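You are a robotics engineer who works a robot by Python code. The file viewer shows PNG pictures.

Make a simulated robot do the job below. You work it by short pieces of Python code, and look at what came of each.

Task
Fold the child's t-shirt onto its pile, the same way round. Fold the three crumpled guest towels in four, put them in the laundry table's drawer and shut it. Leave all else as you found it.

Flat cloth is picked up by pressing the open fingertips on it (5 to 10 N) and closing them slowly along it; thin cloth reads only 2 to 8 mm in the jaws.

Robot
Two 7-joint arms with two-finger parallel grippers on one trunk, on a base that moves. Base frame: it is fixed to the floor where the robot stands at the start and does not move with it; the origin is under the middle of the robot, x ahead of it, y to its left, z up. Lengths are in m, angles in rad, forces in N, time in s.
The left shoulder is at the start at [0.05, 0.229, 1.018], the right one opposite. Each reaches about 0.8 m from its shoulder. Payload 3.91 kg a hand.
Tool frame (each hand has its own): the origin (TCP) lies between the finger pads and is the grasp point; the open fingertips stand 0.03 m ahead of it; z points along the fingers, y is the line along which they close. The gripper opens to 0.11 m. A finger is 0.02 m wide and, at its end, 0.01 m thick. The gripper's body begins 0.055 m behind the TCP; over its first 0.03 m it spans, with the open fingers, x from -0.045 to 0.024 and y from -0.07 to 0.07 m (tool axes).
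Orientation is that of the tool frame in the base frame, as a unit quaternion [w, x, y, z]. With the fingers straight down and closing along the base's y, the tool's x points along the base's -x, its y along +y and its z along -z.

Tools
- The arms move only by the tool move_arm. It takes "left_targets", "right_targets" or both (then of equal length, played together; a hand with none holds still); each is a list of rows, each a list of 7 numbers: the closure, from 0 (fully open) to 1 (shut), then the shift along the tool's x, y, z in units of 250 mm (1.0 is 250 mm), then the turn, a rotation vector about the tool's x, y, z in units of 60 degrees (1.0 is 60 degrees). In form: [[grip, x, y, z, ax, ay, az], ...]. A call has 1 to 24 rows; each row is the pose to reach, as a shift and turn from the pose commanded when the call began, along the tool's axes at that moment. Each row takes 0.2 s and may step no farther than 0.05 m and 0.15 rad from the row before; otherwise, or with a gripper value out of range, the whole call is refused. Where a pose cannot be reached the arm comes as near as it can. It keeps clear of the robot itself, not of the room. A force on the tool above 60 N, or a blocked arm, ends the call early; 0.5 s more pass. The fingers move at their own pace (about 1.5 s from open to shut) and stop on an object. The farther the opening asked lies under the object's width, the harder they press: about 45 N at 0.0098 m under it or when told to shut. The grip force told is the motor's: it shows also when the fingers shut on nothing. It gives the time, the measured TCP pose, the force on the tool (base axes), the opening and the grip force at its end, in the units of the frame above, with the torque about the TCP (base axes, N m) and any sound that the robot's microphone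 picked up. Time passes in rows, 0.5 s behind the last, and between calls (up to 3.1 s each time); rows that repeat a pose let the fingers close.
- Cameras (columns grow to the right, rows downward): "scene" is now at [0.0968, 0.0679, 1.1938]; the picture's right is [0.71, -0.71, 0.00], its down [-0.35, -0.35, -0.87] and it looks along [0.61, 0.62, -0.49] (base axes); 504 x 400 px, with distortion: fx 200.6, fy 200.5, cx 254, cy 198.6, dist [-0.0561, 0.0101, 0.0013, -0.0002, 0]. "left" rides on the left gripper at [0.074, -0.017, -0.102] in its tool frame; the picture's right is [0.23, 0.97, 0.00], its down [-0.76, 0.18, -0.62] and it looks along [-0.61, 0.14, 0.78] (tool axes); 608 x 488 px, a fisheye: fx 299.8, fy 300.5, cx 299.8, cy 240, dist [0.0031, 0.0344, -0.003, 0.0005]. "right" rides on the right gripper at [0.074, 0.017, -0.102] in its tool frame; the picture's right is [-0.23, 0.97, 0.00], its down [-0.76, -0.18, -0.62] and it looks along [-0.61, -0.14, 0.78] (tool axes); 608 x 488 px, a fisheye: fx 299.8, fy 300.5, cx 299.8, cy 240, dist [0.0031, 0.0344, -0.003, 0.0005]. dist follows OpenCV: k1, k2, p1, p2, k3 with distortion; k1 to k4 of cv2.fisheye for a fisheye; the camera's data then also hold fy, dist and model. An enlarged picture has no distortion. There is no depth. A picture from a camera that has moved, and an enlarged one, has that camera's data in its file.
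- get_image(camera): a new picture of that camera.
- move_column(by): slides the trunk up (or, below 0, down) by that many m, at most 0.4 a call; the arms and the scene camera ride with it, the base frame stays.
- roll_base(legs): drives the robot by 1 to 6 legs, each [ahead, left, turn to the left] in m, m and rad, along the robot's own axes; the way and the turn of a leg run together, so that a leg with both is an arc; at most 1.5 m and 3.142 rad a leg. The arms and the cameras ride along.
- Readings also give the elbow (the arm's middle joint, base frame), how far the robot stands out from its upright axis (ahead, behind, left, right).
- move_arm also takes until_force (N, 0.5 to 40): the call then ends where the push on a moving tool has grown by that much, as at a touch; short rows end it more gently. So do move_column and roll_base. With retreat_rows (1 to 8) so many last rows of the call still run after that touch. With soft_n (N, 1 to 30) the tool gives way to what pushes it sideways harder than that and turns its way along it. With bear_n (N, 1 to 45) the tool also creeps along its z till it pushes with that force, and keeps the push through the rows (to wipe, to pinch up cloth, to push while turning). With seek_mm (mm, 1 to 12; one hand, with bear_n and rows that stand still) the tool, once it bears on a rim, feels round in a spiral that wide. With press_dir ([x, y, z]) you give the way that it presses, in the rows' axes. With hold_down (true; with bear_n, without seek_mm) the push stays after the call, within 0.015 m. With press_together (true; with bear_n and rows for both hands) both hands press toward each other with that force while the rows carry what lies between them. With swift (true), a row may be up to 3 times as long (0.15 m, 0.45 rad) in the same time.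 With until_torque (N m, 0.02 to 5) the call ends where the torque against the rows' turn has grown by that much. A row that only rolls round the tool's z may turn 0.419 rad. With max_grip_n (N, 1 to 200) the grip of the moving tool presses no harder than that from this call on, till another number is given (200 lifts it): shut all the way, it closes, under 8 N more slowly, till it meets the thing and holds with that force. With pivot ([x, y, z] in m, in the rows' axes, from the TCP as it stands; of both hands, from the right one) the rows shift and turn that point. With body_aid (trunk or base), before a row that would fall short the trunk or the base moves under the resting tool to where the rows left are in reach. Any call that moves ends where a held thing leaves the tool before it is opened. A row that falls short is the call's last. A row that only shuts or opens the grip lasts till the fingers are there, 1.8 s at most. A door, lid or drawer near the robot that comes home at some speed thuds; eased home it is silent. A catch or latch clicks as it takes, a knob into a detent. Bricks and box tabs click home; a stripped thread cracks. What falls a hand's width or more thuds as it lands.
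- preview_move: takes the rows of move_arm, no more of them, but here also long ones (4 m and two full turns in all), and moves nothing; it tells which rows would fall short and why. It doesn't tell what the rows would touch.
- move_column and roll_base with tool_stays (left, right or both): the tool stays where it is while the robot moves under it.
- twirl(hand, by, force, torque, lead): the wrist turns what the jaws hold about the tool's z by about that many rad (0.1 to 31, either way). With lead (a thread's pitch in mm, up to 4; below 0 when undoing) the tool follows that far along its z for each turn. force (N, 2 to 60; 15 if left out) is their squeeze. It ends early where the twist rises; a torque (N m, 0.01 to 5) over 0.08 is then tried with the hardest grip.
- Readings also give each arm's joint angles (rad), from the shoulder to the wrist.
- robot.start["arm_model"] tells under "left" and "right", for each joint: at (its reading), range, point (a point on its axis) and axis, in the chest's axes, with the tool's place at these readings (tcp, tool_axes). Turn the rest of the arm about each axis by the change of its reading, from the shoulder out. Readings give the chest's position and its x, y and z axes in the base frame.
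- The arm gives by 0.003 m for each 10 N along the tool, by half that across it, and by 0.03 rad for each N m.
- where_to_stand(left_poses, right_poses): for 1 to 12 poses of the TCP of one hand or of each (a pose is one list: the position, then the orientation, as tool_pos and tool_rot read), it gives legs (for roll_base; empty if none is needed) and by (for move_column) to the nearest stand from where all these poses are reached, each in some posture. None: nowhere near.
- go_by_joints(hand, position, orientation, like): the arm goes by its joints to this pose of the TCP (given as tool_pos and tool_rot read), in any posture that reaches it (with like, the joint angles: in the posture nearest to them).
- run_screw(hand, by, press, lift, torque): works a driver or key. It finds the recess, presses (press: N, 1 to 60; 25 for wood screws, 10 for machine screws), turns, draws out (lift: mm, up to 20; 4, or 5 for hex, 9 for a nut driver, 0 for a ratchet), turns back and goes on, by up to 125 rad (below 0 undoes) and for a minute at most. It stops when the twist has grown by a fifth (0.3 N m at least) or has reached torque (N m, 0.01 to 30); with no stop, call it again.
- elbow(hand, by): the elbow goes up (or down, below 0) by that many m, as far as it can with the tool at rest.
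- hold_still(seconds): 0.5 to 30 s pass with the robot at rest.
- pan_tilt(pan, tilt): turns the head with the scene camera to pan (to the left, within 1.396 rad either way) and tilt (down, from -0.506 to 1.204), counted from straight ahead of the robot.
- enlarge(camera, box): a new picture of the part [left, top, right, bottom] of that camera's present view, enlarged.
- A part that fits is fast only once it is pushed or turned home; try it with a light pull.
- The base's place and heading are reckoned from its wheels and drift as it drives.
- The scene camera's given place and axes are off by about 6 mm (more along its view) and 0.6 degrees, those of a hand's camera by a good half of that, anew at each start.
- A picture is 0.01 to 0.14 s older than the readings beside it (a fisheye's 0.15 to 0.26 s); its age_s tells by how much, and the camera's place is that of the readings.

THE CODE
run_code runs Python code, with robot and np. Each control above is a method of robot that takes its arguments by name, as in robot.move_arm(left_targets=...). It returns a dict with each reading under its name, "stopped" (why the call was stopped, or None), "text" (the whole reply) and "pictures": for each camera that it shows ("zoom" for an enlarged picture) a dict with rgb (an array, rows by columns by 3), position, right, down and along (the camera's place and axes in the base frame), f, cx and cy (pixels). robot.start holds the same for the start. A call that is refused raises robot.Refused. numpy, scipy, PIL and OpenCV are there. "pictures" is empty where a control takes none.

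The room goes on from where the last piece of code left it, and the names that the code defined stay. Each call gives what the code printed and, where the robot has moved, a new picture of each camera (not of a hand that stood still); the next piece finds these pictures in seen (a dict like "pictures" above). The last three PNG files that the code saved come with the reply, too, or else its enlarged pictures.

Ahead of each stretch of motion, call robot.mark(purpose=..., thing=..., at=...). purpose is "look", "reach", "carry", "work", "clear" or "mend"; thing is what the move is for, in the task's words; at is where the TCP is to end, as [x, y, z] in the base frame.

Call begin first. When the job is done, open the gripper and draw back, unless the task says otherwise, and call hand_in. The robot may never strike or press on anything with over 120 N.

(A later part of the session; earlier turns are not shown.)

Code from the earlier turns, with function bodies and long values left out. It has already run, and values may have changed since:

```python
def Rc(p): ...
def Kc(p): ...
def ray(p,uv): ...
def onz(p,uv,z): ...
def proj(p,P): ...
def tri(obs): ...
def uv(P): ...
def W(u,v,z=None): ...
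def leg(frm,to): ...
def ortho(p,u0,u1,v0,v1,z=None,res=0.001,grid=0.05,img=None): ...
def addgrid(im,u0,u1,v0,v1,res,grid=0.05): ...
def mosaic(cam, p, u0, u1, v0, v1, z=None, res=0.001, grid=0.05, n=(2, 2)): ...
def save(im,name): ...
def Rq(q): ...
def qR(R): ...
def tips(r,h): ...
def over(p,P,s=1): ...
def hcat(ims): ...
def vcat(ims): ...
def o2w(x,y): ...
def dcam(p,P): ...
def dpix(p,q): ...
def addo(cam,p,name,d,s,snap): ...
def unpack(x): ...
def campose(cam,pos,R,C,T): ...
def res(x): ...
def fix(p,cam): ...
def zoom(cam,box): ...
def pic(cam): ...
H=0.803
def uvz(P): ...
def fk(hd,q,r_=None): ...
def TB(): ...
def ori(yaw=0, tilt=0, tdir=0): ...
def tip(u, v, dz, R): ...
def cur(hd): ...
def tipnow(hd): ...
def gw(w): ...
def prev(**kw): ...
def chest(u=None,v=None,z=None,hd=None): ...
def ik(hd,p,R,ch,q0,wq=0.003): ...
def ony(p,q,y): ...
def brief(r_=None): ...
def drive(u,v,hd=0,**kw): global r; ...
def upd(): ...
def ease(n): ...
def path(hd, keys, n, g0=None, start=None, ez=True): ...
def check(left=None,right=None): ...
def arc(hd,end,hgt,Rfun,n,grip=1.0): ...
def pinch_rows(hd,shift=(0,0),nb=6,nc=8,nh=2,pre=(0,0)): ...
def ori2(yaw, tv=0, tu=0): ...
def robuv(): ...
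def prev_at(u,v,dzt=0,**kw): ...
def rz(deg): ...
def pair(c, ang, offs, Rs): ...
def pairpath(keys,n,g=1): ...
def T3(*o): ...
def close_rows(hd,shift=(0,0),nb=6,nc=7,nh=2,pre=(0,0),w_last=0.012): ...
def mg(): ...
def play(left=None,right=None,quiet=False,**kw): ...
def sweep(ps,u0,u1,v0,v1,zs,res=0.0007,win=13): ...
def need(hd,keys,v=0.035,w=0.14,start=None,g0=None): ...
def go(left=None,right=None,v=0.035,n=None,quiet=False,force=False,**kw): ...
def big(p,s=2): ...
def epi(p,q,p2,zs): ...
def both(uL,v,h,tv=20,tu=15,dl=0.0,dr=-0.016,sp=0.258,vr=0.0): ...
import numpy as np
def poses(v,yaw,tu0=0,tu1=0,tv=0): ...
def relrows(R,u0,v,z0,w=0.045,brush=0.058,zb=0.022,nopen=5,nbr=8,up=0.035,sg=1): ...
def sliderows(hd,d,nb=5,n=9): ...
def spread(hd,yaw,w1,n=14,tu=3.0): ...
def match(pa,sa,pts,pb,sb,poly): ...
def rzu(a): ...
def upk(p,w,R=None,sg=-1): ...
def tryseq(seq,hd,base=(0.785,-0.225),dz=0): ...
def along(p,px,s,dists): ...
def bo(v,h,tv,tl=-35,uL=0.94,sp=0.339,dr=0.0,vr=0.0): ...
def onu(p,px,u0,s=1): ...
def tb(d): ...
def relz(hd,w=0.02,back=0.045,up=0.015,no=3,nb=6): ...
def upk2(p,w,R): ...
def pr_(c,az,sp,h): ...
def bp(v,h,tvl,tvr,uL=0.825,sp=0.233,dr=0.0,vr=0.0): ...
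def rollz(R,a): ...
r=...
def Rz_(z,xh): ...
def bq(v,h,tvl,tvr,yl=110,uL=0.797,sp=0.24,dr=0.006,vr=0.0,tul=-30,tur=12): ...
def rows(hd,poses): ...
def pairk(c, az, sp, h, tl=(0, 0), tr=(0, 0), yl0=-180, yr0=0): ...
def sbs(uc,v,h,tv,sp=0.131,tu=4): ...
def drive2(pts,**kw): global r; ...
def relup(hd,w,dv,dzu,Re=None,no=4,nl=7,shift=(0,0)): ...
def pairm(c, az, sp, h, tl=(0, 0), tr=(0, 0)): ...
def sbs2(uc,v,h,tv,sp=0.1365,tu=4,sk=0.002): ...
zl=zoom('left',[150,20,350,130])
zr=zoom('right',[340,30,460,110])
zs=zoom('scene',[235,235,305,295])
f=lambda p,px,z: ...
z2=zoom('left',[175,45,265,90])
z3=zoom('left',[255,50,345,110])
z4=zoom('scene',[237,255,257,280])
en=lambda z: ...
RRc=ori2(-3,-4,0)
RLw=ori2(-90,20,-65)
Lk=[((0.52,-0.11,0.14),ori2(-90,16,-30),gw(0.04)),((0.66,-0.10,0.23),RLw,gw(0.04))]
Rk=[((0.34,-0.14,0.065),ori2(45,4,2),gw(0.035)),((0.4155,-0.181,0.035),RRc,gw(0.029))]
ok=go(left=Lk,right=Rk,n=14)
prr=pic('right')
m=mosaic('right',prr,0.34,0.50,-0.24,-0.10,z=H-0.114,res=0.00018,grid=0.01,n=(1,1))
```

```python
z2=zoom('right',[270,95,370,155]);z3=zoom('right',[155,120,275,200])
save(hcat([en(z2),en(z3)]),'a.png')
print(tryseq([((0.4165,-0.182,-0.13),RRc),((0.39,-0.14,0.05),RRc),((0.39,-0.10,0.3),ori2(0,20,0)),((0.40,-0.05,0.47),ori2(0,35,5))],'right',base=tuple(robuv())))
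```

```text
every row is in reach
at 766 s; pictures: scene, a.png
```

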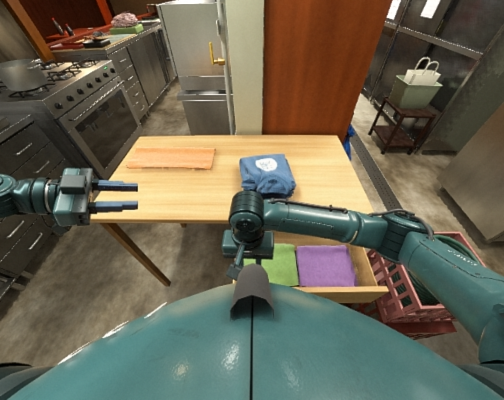

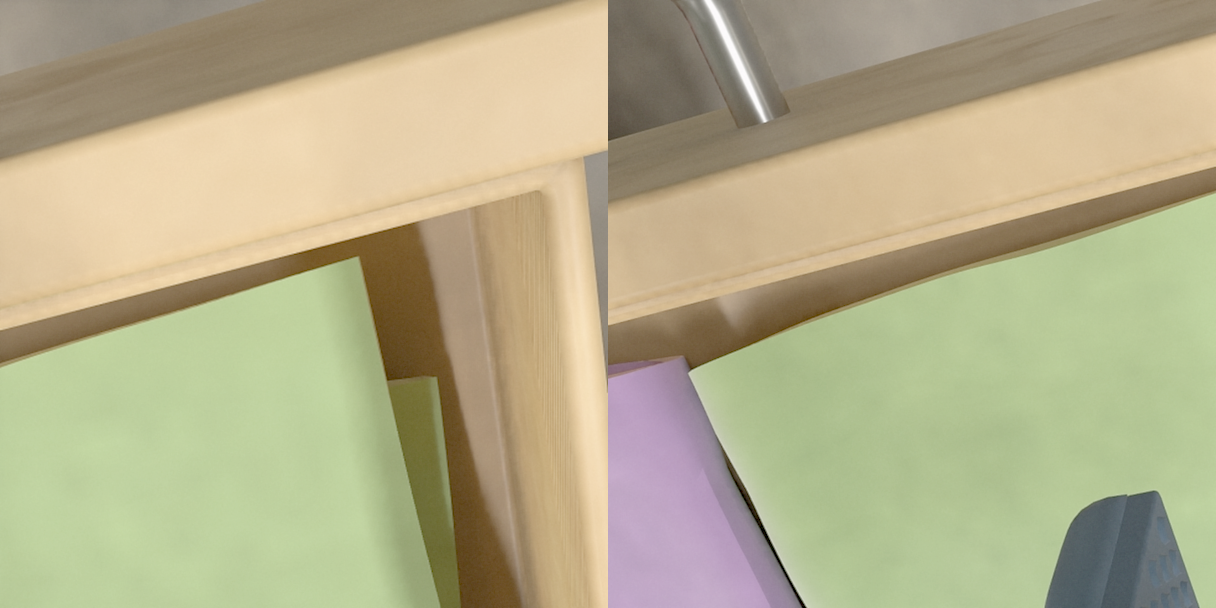

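```python
RRc=ori2(-5,-3,0)
ok=go(right=[((0.418,-0.1825,-0.112),RRc,gw(0.028))],n=8,quiet=True);print(ok);brief()
if ok and abs(r['right_wrist_force'][2])<3:
    B=close_rows('right',nb=7,w_last=0.008)
    play(None,B,bear_n=6)
    ps=pic('scene');prr=pic('right')
```

```text
True
t=767.5 stopped=None
 left tip(u,v,dz)=[0.66, -0.0998, 0.2285] F=[-0.2, -0.1, 0.0] w=0.0395 gf=0.1 q=[1.14, 1.63, -1.42, 2.01, 2.73, -0.76, -1.68]
 right tip(u,v,dz)=[0.4172, -0.1816, -0.1121] F=[0.0, 0.3, 0.0] w=0.0276 gf=0.1 q=[0.75, 0.19, -1.54, 1.52, 0.82, -1.42, 1.45]
  > right joints allow a turn about the tool's z of: [1.92, -4.712]
  > stops so far: 1
t=776.4 stopped=None
 left tip(u,v,dz)=[0.66, -0.1002, 0.2289] F=[-0.1, -0.3, 0.2] w=0.0395 gf=0.2 q=[1.14, 1.63, -1.42, 2.01, 2.73, -0.76, -1.68]
 right tip(u,v,dz)=[0.418, -0.1822, -0.1234] F=[-1.0, -0.7, 5.8] w=0.0049 gf=9.3 q=[0.74, 0.18, -1.54, 1.48, 0.81, -1.4, 1.43]
  > right joints allow a turn about the tool's z of: [1.92, -4.712]
  > stops so far: 1
at 776 s; pictures: scene, right
```

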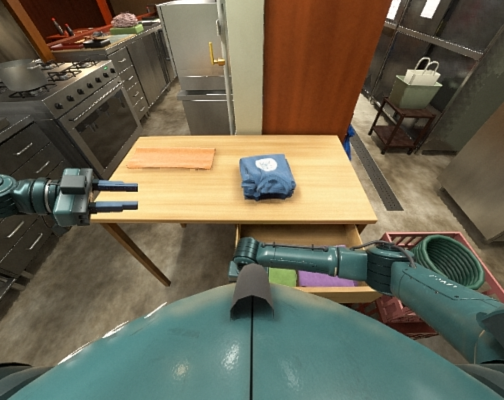

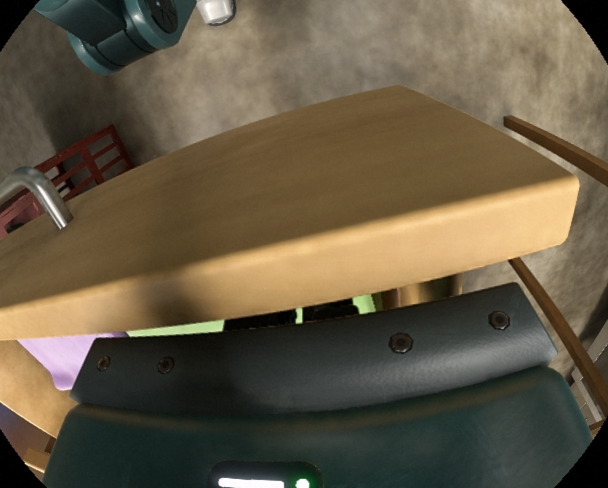

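```python
p0,R0=cur('right')
B=[(p0+[0,0,0.002],R0,1.0)]*3+path('right',[((0.415,-0.176,-0.07),RRc,1),((0.405,-0.155,-0.005),ori2(-5,0,0),1)],7,start=(tipnow('right')+[0,0,0.002],R0))
robot.mark(purpose="mend",thing="green guest towel",at=B[-1][0].tolist())
if check(None,B): play(None,B,max_grip_n=mg())
zr=zoom('right',[190,70,410,290]);zl=zoom('left',[130,0,290,130])
save(hcat([zr['rgb'],zl['rgb']]),'a.png')
```

```text
every row is in reach
t=778.8 stopped=None
 left tip(u,v,dz)=[0.66, -0.1, 0.2288] F=[-0.2, -0.2, 0.1] w=0.0395 gf=0.2 q=[1.14, 1.63, -1.42, 2.01, 2.73, -0.76, -1.68]
 right tip(u,v,dz)=[0.4039, -0.1561, -0.0069] F=[0.2, -0.1, 0.1] w=0.0035 gf=43.8 q=[0.89, 0.27, -1.42, 1.77, 0.92, -1.64, 1.51]
  > right joints allow a turn about the tool's z of: [2.094, -4.712]
  > stops so far: 1
at 779 s; pictures: scene, right, a.png
```

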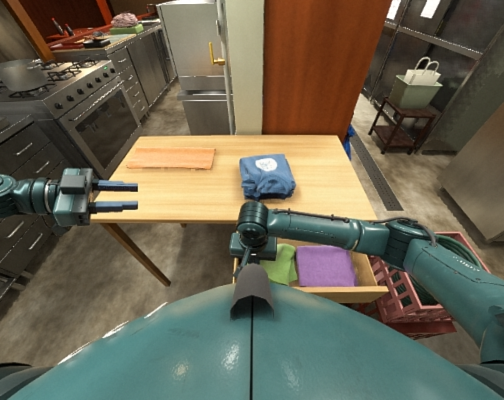

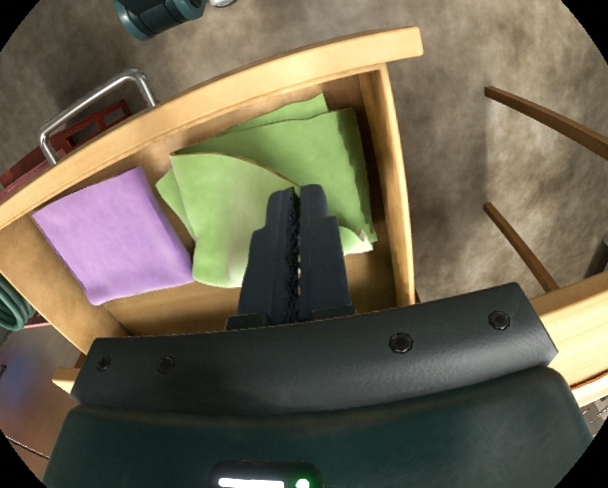

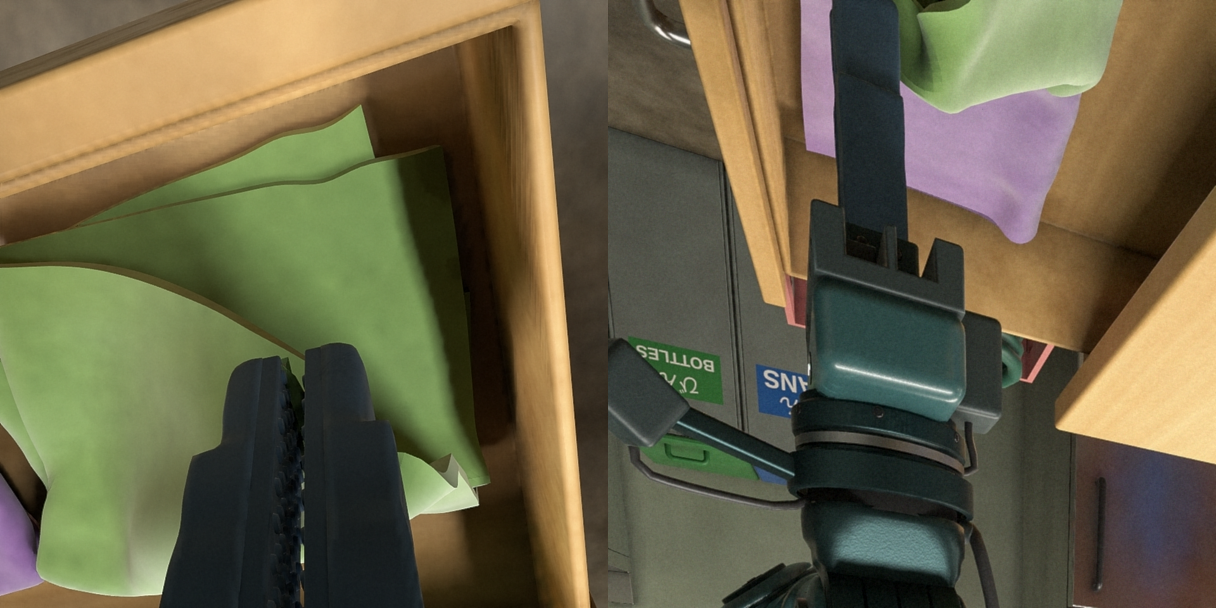

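```python
Rk=[((0.385,-0.125,0.15),ori2(0,12,0),1),((0.385,-0.11,0.33),ori2(0,25,0),1),((0.41,-0.07,0.485),ori2(0,35,0),1)]
robot.mark(purpose="mend",thing="green guest towel",at=tip(*Rk[-1][0],Rk[-1][1]).tolist())
ok=go(right=Rk,n=20);print(ok)
ps=pic('scene');pl=pic('left');prr=pic('right')
save(big(ps,2),'a.png');save(hcat([pl['rgb'],prr['rgb']]),'b.png')
```

```text
t=783.3 stopped=None
 left tip(u,v,dz)=[0.6605, -0.1001, 0.2291] F=[0.1, -0.2, -0.1] w=0.0395 gf=0.1 q=[1.14, 1.63, -1.43, 2.01, 2.73, -0.76, -1.68]
 right tip(u,v,dz)=[0.4105, -0.0723, 0.4854] F=[-0.5, -0.7, -0.6] w=0.0035 gf=43.0 q=[2.25, 0.23, -1.41, 1.66, 1.65, -1.74, 1.44]
  > right joints allow a turn about the tool's z of: [1.571, -4.363]
  > stops so far: 1
True
at 783 s; pictures: scene, right, a.png, b.png
```

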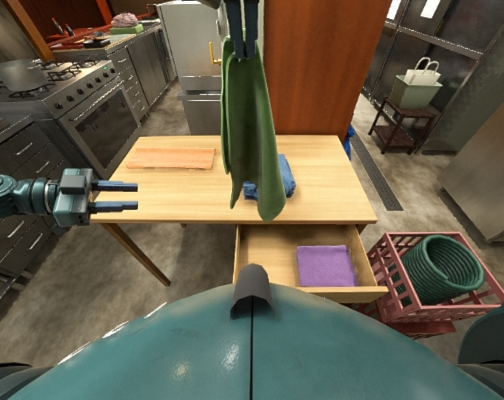

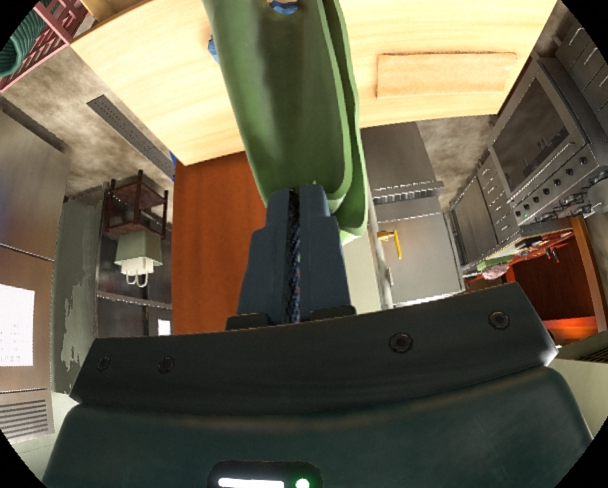

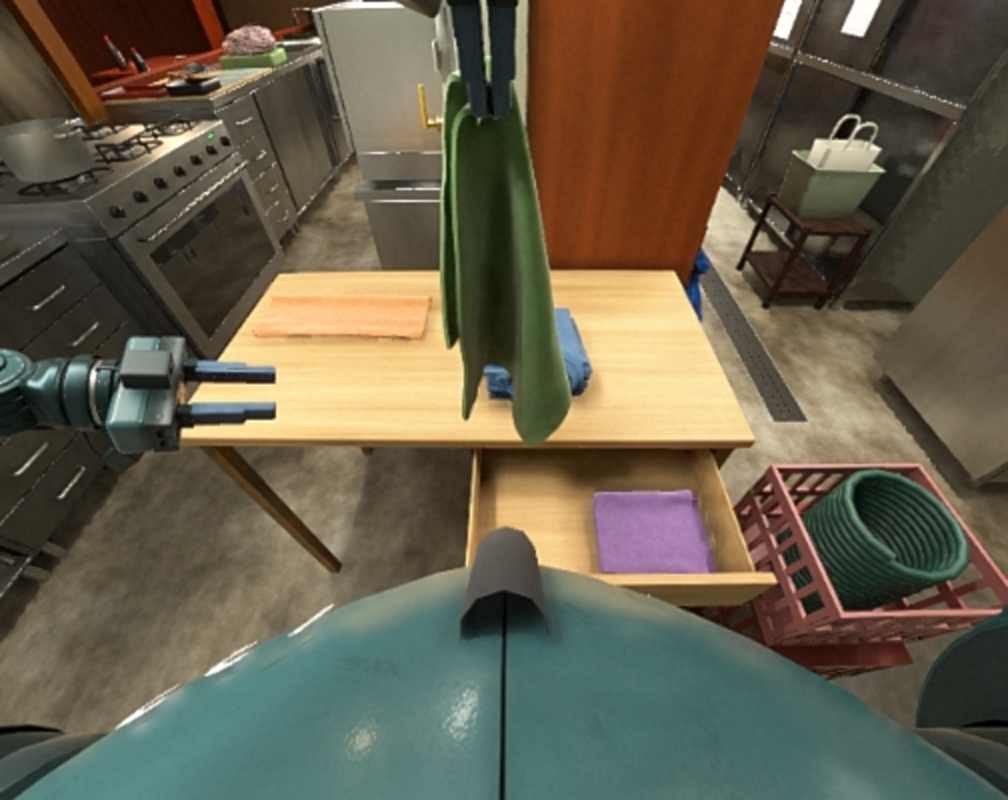

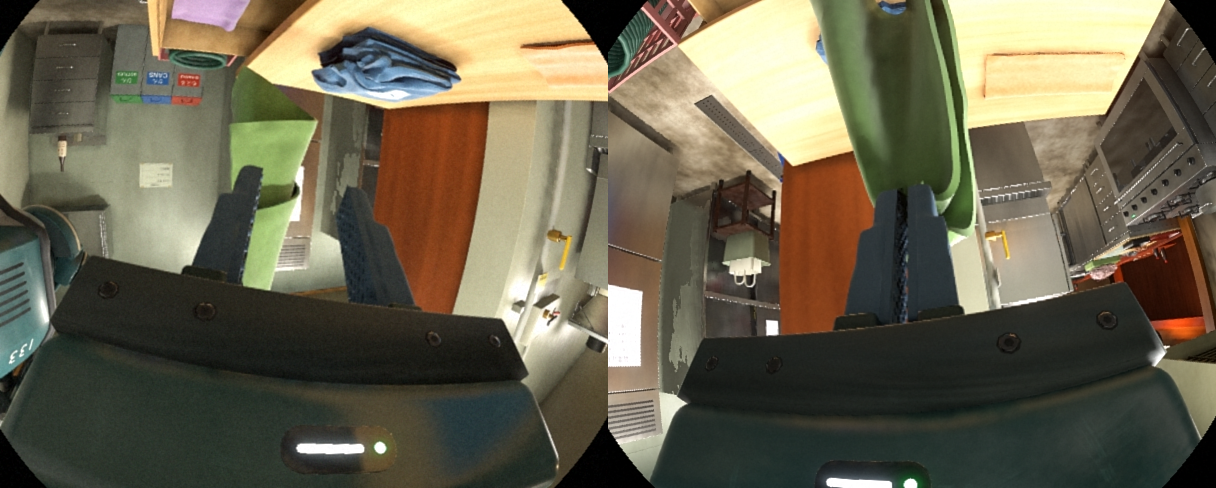

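```python
zs=zoom('scene',[205,10,295,230]);zs2=zoom('scene',[215,15,275,75]);zr=zoom('right',[230,90,400,260]);zl=zoom('left',[210,60,340,300])
save(big(zs,2),'a.png');save(hcat([big(zs2,1),zr['rgb']]),'b.png');save(big(zl,2),'c.png')
```

```text
at 787 s; pictures: a.png, b.png, c.png
```

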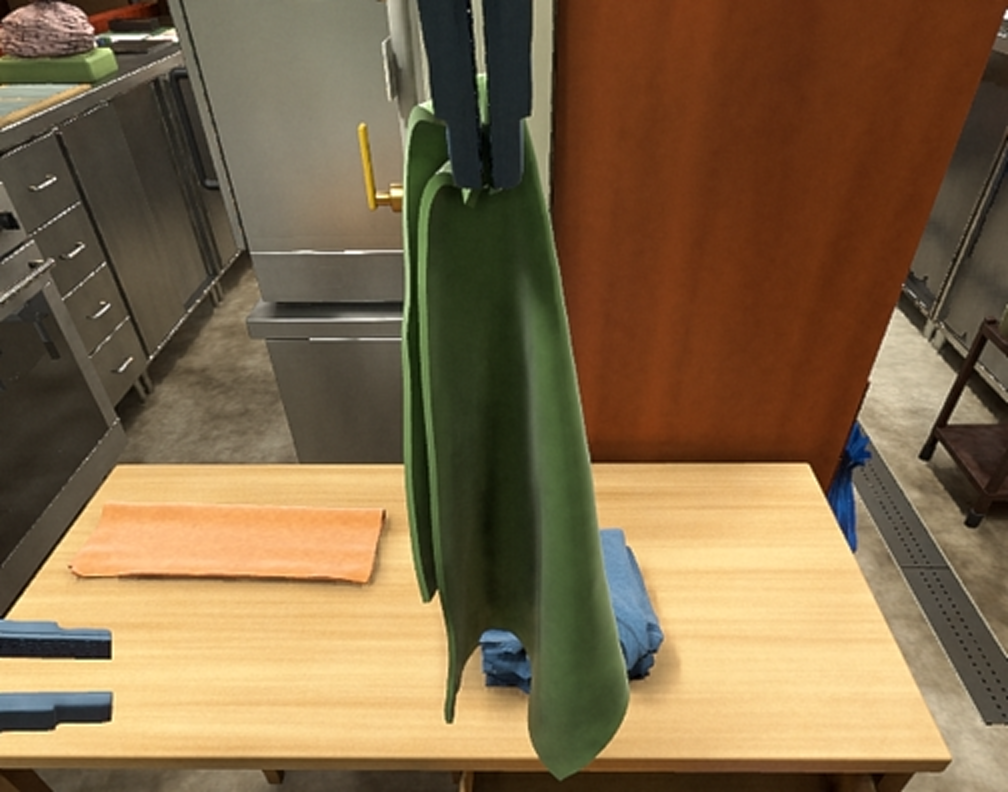

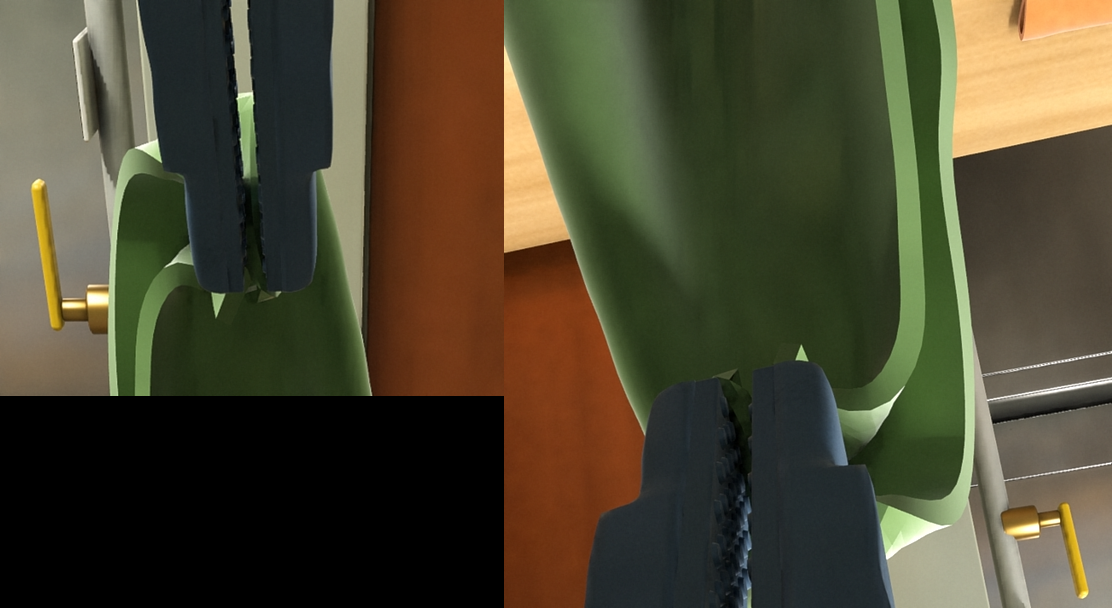

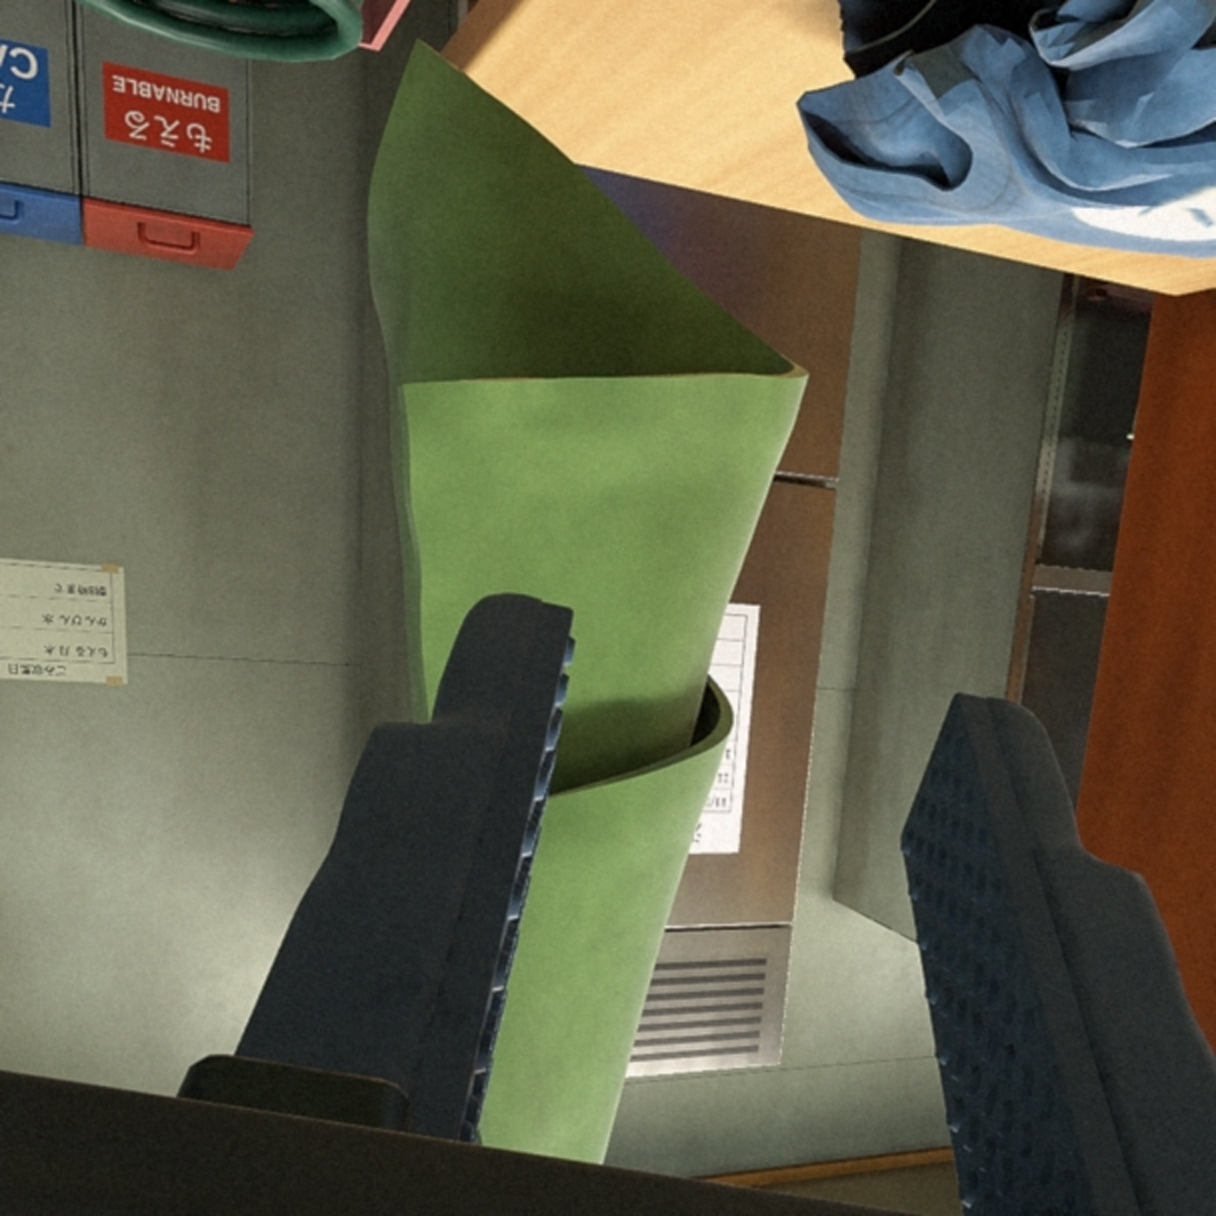

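```python
RRh=ori2(-65,35,0)
robot.mark(purpose="mend",thing="green guest towel",at=tip(0.66,-0.04,0.49,RRh).tolist())
ok=go(right=[((0.39,-0.05,0.49),RRh,1)],n=11,quiet=True);print(ok)
if ok:
    drive2([(0.69,-0.495)]);brief()
```

```text
True
robot [[ 0.6902 -0.4938]] 0.0036 None
t=792.0 stopped=None
 left tip(u,v,dz)=[0.9536, -0.0928, 0.2287] F=[-0.3, -0.5, 0.2] w=0.0395 gf=0.0 q=[1.15, 1.63, -1.42, 2.01, 2.73, -0.76, -1.68]
 right tip(u,v,dz)=[0.6842, -0.0409, 0.4894] F=[-0.5, 0.0, -0.6] w=0.0032 gf=42.6 q=[2.25, 0.28, -1.44, 1.63, 1.64, -1.71, 2.49]
  > stops so far: 1
at 792 s; pictures: scene, right, left
```

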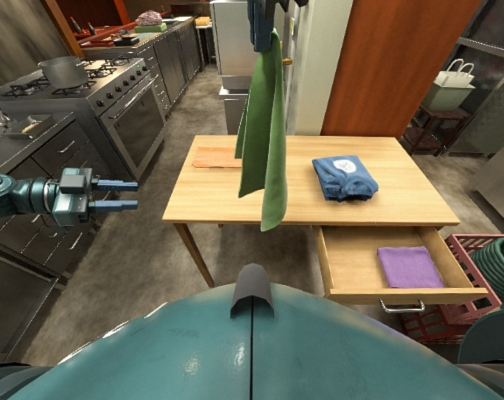

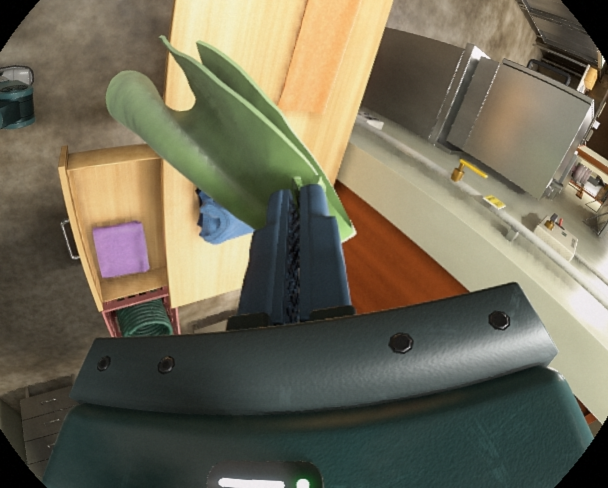

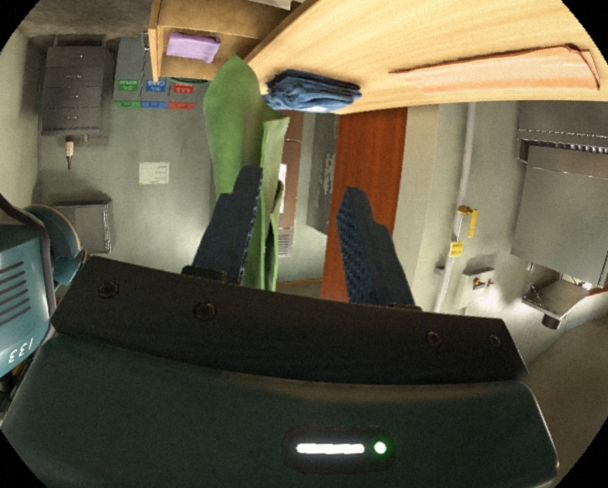

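```python
ps=pic('scene');pl=pic('left');prr=pic('right')
zs=zoom('scene',[215,110,315,230]);zl=zoom('left',[210,60,370,300])
save(big(zs,2),'a.png');save(big(zl,2),'b.png');save(prr['rgb'],'c.png')
```

```text
at 794 s; pictures: a.png, b.png, c.png
```

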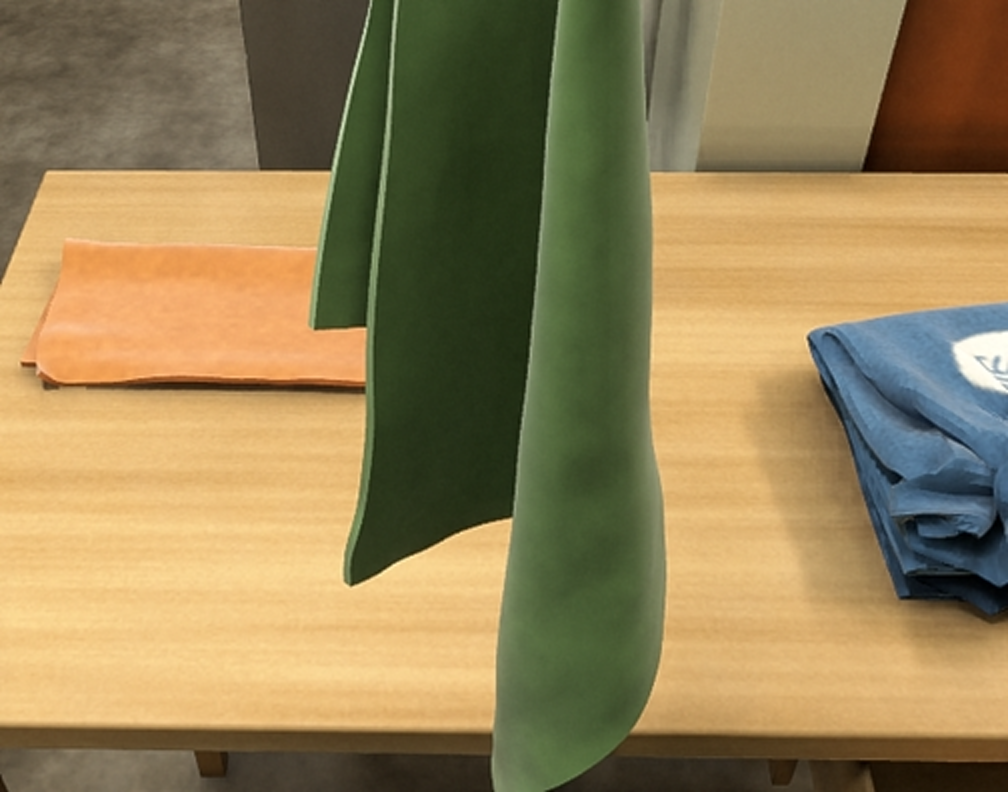

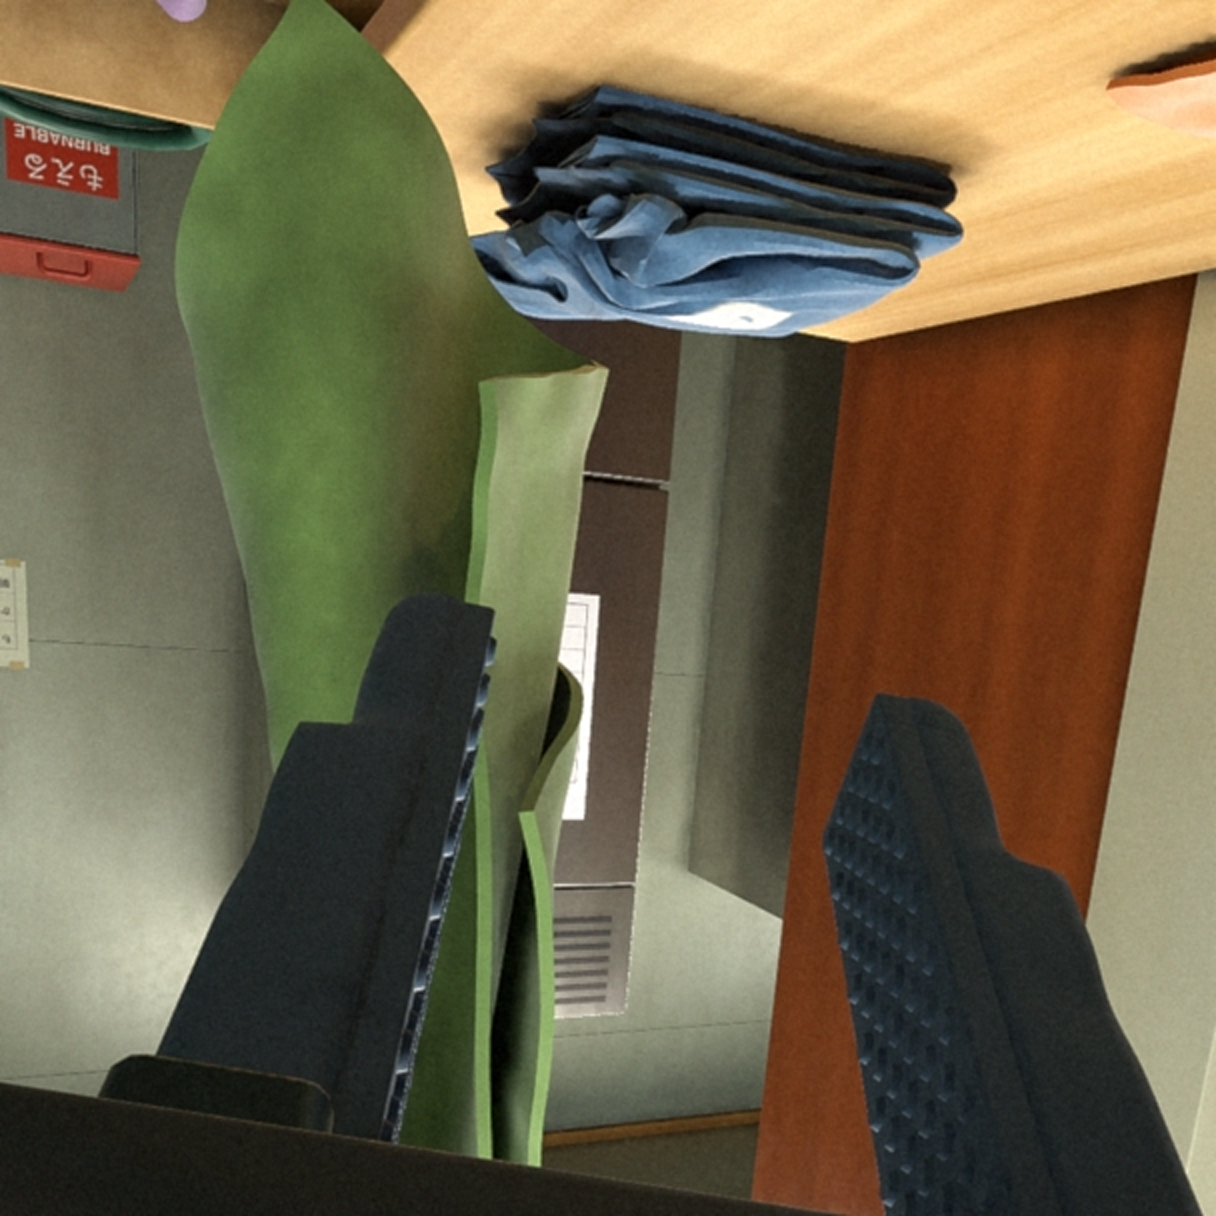

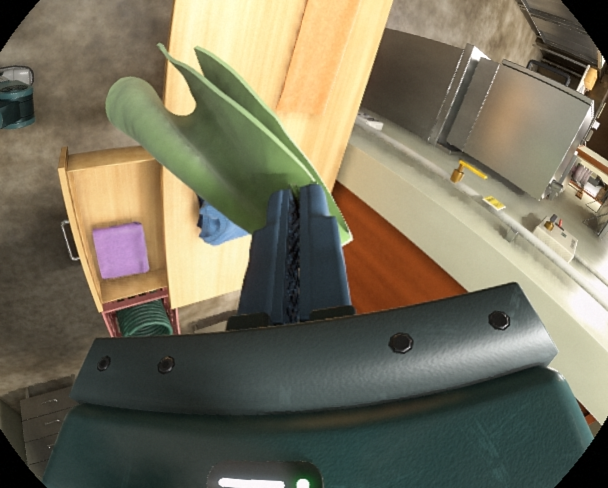

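```python
print('B');Bc=T3((zs,(312,329),2),(zl,(527,812),2),(prr,(195,47),1))
print('C');T3((zs,(349,584),2),(zl,(487,381),2),(prr,(159,44),1))
print('B rim');match(zs,2,[(318,270),(328,200),(345,120),(368,30)],zl,2,[(527,812),(540,870),(547,950),(545,1050),(535,1160)])
print('inner rim');match(zs,2,[(370,450),(371,380),(372,320),(376,260),(382,190),(389,120)],zl,2,[(487,381),(485,450),(475,560),(478,700),(483,800),(484,950),(486,1160)])
print('B bottom edge');match(zl,2,[(540,785),(560,750),(576,720)],zs,2,[(312,329),(365,327),(450,322),(560,318)])
print(np.linalg.norm(Bc-tipnow('right')))
```

```text
B
[ 0.7339 -0.0326  0.2797] [0.0011 0.0007 0.0011]
C
[ 0.7276 -0.047   0.168 ] [0.0012 0.0008 0.0014]
B rim
(318, 270) [540. 870.] [ 0.7307 -0.0271  0.2978] [0. 0.]
(328, 200) [546. 942.] [ 0.7261 -0.0224  0.3207] [0.0001 0.0001]
(345, 120) [ 546. 1012.] [ 0.7194 -0.0187  0.3454] [0.0001 0.0001]
(368, 30) [ 542. 1080.] [ 0.7113 -0.0156  0.3714] [0.0003 0.0003]
inner rim
(370, 450) [477. 637.] [ 0.7161 -0.0442  0.2341] [0.0001 0.0001]
(371, 380) [480. 741.] [ 0.7145 -0.0414  0.2635] [0.0002 0.0002]
(372, 320) [483. 821.] [ 0.7133 -0.0393  0.2868] [0.0001 0.0001]
(376, 260) [484. 893.] [ 0.7112 -0.0377  0.309 ] [0.0002 0.0002]
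(382, 190) [484. 964.] [ 0.7084 -0.0357  0.3323] [0.0001 0.0001]
(389, 120) [ 485. 1030.] [ 0.7058 -0.0339  0.3542] [0.0004 0.0004]
B bottom edge
(540, 785) [339. 328.] [ 0.7252 -0.0265  0.274 ] [0. 0.]
(560, 750) [388. 326.] [ 0.7091 -0.0151  0.2662] [0. 0.]
(576, 720) [435. 323.] [ 0.6927 -0.0042  0.259 ] [0. 0.]
0.21564093387297345
at 794 s; pictures: none, as the robot has not moved
```

```python
RLb=rzu(35)@ori2(-90,0,-82);zt=tb(RLb[:,2]);nn=np.array([0.574,0.819,0]);print(np.round(zt,3),np.round(tb(RLb[:,1]),3),np.round(tb(RLb[:,0]),3))
Pg=Bc+zt*0.022+nn*0.011+[0,0,0.004];print(Pg)
robot.mark(purpose="reach",thing="green guest towel corner",at=tip(*(Pg-zt*0.042),RLb).tolist())
ok=go(left=[(Pg-zt*0.10,rzu(30)@ori2(-90,0,-78),gw(0.03)),(Pg-zt*0.042,RLb,gw(0.03))],n=10);print(ok)
zs=zoom('scene',[195,125,275,195]);zl=zoom('left',[220,110,380,290]);prr=pic('right')
save(big(zs,2),'a.png');save(big(zl,2),'b.png')
```

```text
[-0.811  0.568 -0.139] [ 0.574  0.819 -0.   ] [ 0.114 -0.08  -0.99 ]
[ 0.7224 -0.0111  0.2806]
t=796.3 stopped=None
 left tip(u,v,dz)=[0.7556, -0.0348, 0.2864] F=[0.0, -0.6, -0.1] w=0.0297 gf=0.0 q=[1.84, 1.07, -2.17, 2.26, 2.22, 0.3, -0.73]
 right tip(u,v,dz)=[0.6832, -0.0412, 0.4896] F=[-0.2, 0.2, -0.7] w=0.0032 gf=42.7 q=[2.25, 0.28, -1.44, 1.63, 1.64, -1.71, 2.49]
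  > left joints allow a turn about the tool's z of: [2.618, -4.363]
  > stops so far: 1
True
at 796 s; pictures: scene, left, a.png, b.png
```

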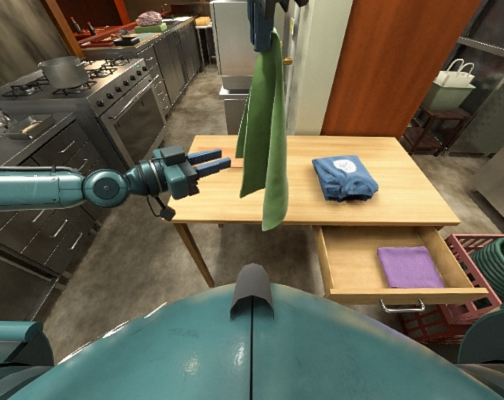

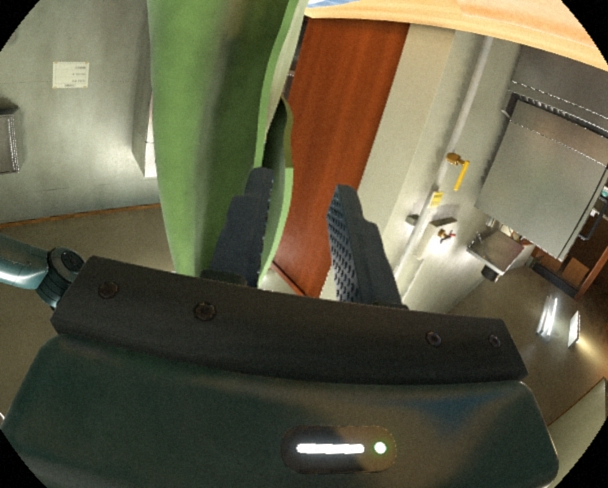

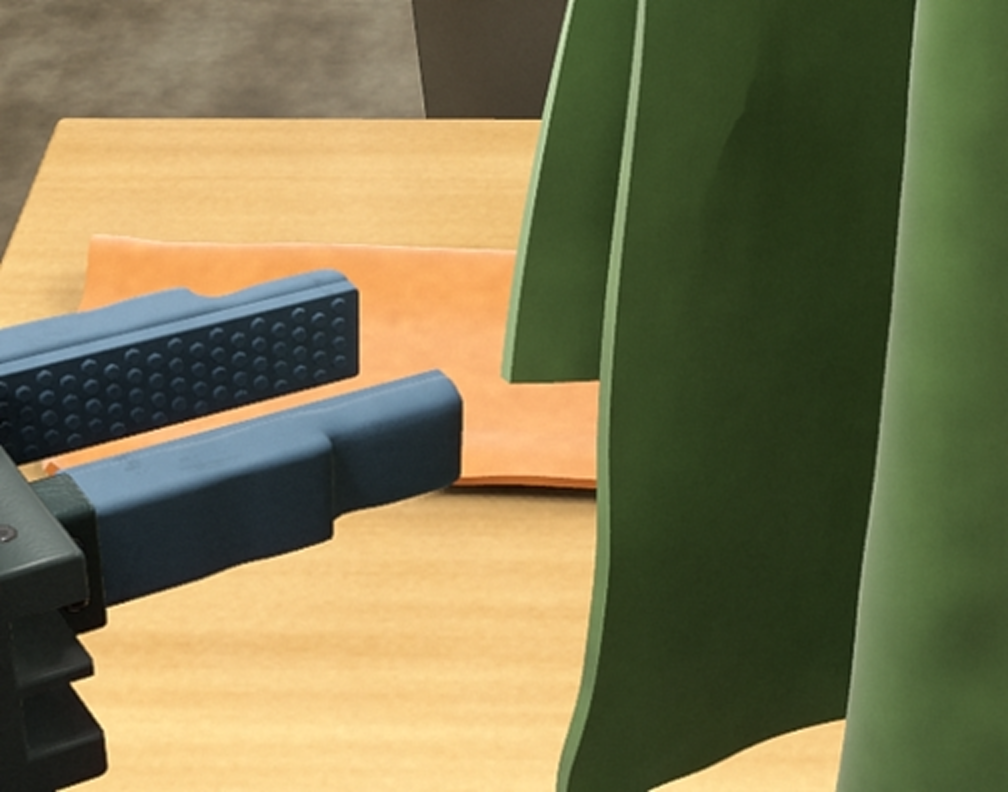

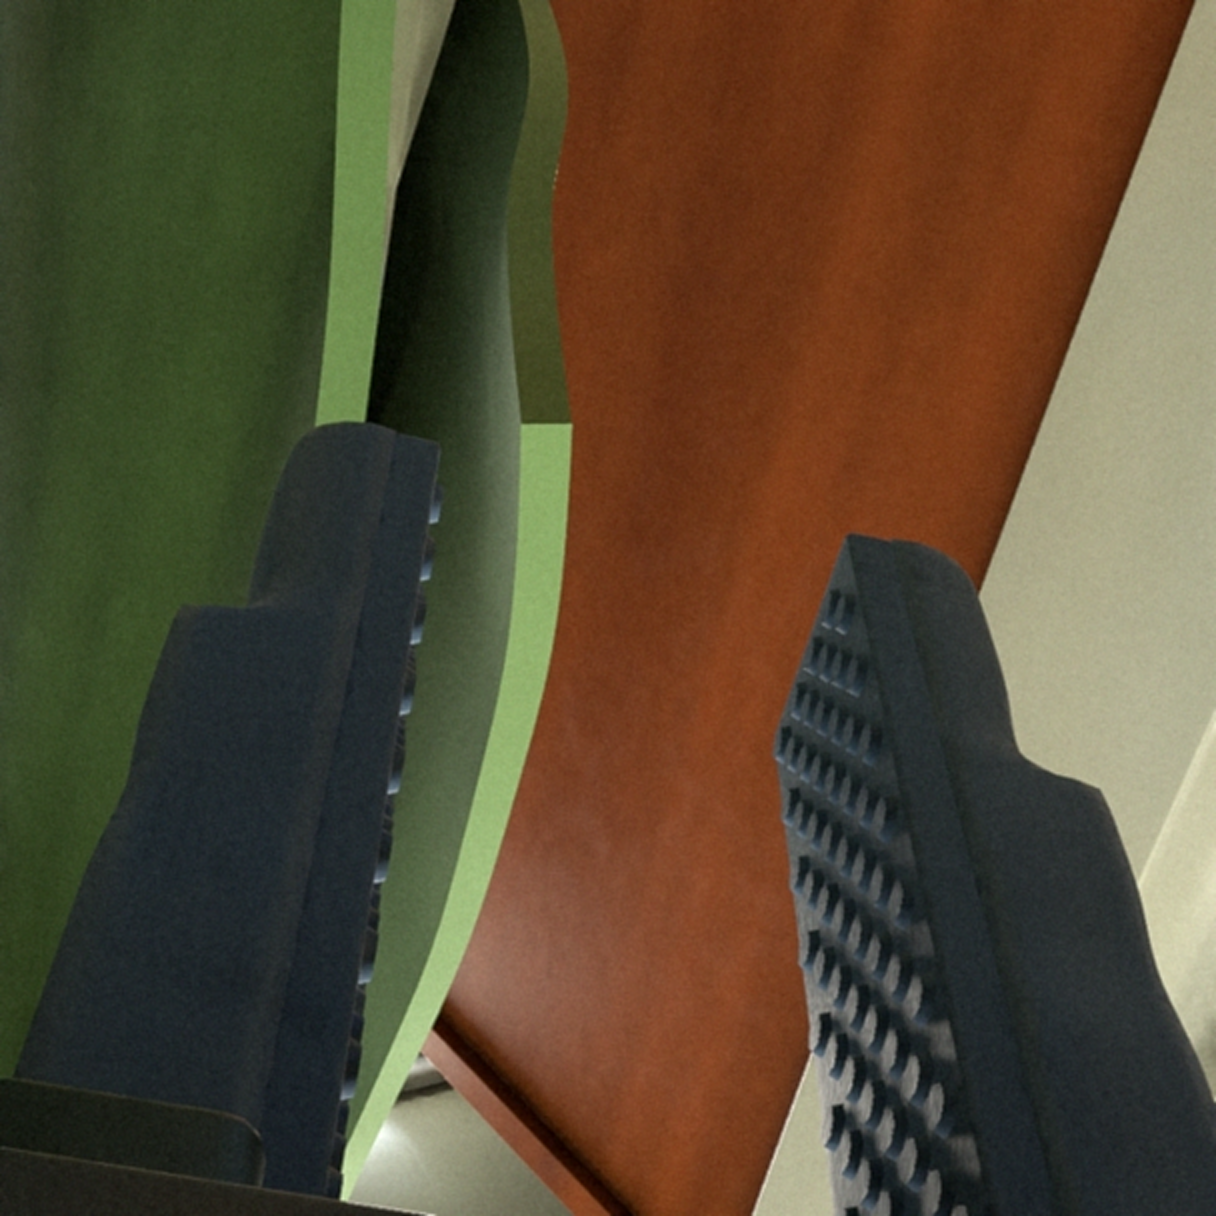

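```python
b_=T3((zs,(507,381),2),(zl,(546,424),2));f_=T3((zs,(359,375),2),(zl,(850,535),2))
t=tipnow('left');R=cur('left')[1];ax=np.array([tb(R[:,i]) for i in range(3)])
print('B in tool',np.round(ax@(b_-t),4),'far finger lower corner',np.round(ax@(f_-t),4))
ir=match(zs,2,[(606,400),(610,320)],zl,2,[(365,0),(355,250),(340,420),(325,600)]);print([np.round(ax@(x-t),4) for x in ir])
```

```text
[ 0.736  -0.0302  0.2795] [0.0007 0.0007]
[ 0.7661 -0.0238  0.2764] [0.0008 0.0008]
B in tool [ 0.0042 -0.0075  0.0195] far finger lower corner [ 0.0101  0.0151 -0.0008]
(606, 400) [348. 332.] [ 0.716  -0.0374  0.2794] [0.0001 0.0001]
(610, 320) [333. 507.] [ 0.7146 -0.0351  0.2963] [0. 0.]
[array([ 0.0025, -0.0248,  0.0316]), array([-0.0146, -0.0238,  0.0317])]
at 796 s; pictures: none, as the robot has not moved
```

```python
p0,R0=cur('left');g0=gw(0.03)
A=[(p0+R0@np.array([0.001*min(1,2*f),0.0035*min(1,3*f),0.0415*f]),R0,g0) for f in ease(6)]
pe=A[-1][0]
A+=[(pe+R0@np.array([0,-0.011*(i+1)/5,0]),R0,g0+(1-g0)*(i+1)/5) for i in range(5)];A+=[A[-1]]*2
robot.mark(purpose="reach",thing="green guest towel corner",at=A[-1][0].tolist())
if check(A,None): play(A,None,max_grip_n=200)
zs=zoom('scene',[205,125,285,195]);zl=zoom('left',[220,110,380,290])
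save(big(zs,2),'a.png');save(big(zl,1),'b.png')
```

```text
every row is in reach
t=799.0 stopped=None
 left tip(u,v,dz)=[0.7179, -0.0184, 0.2797] F=[-0.3, -0.3, 0.2] w=0.0028 gf=37.4 q=[1.83, 0.89, -2.18, 2.19, 2.32, 0.41, -0.77]
 right tip(u,v,dz)=[0.6833, -0.0412, 0.4896] F=[-0.4, 0.1, -0.6] w=0.0032 gf=42.0 q=[2.25, 0.28, -1.44, 1.63, 1.64, -1.71, 2.49]
  > left joints allow a turn about the tool's z of: [2.618, -4.363]
  > stops so far: 1
at 799 s; pictures: scene, left, a.png, b.png
```

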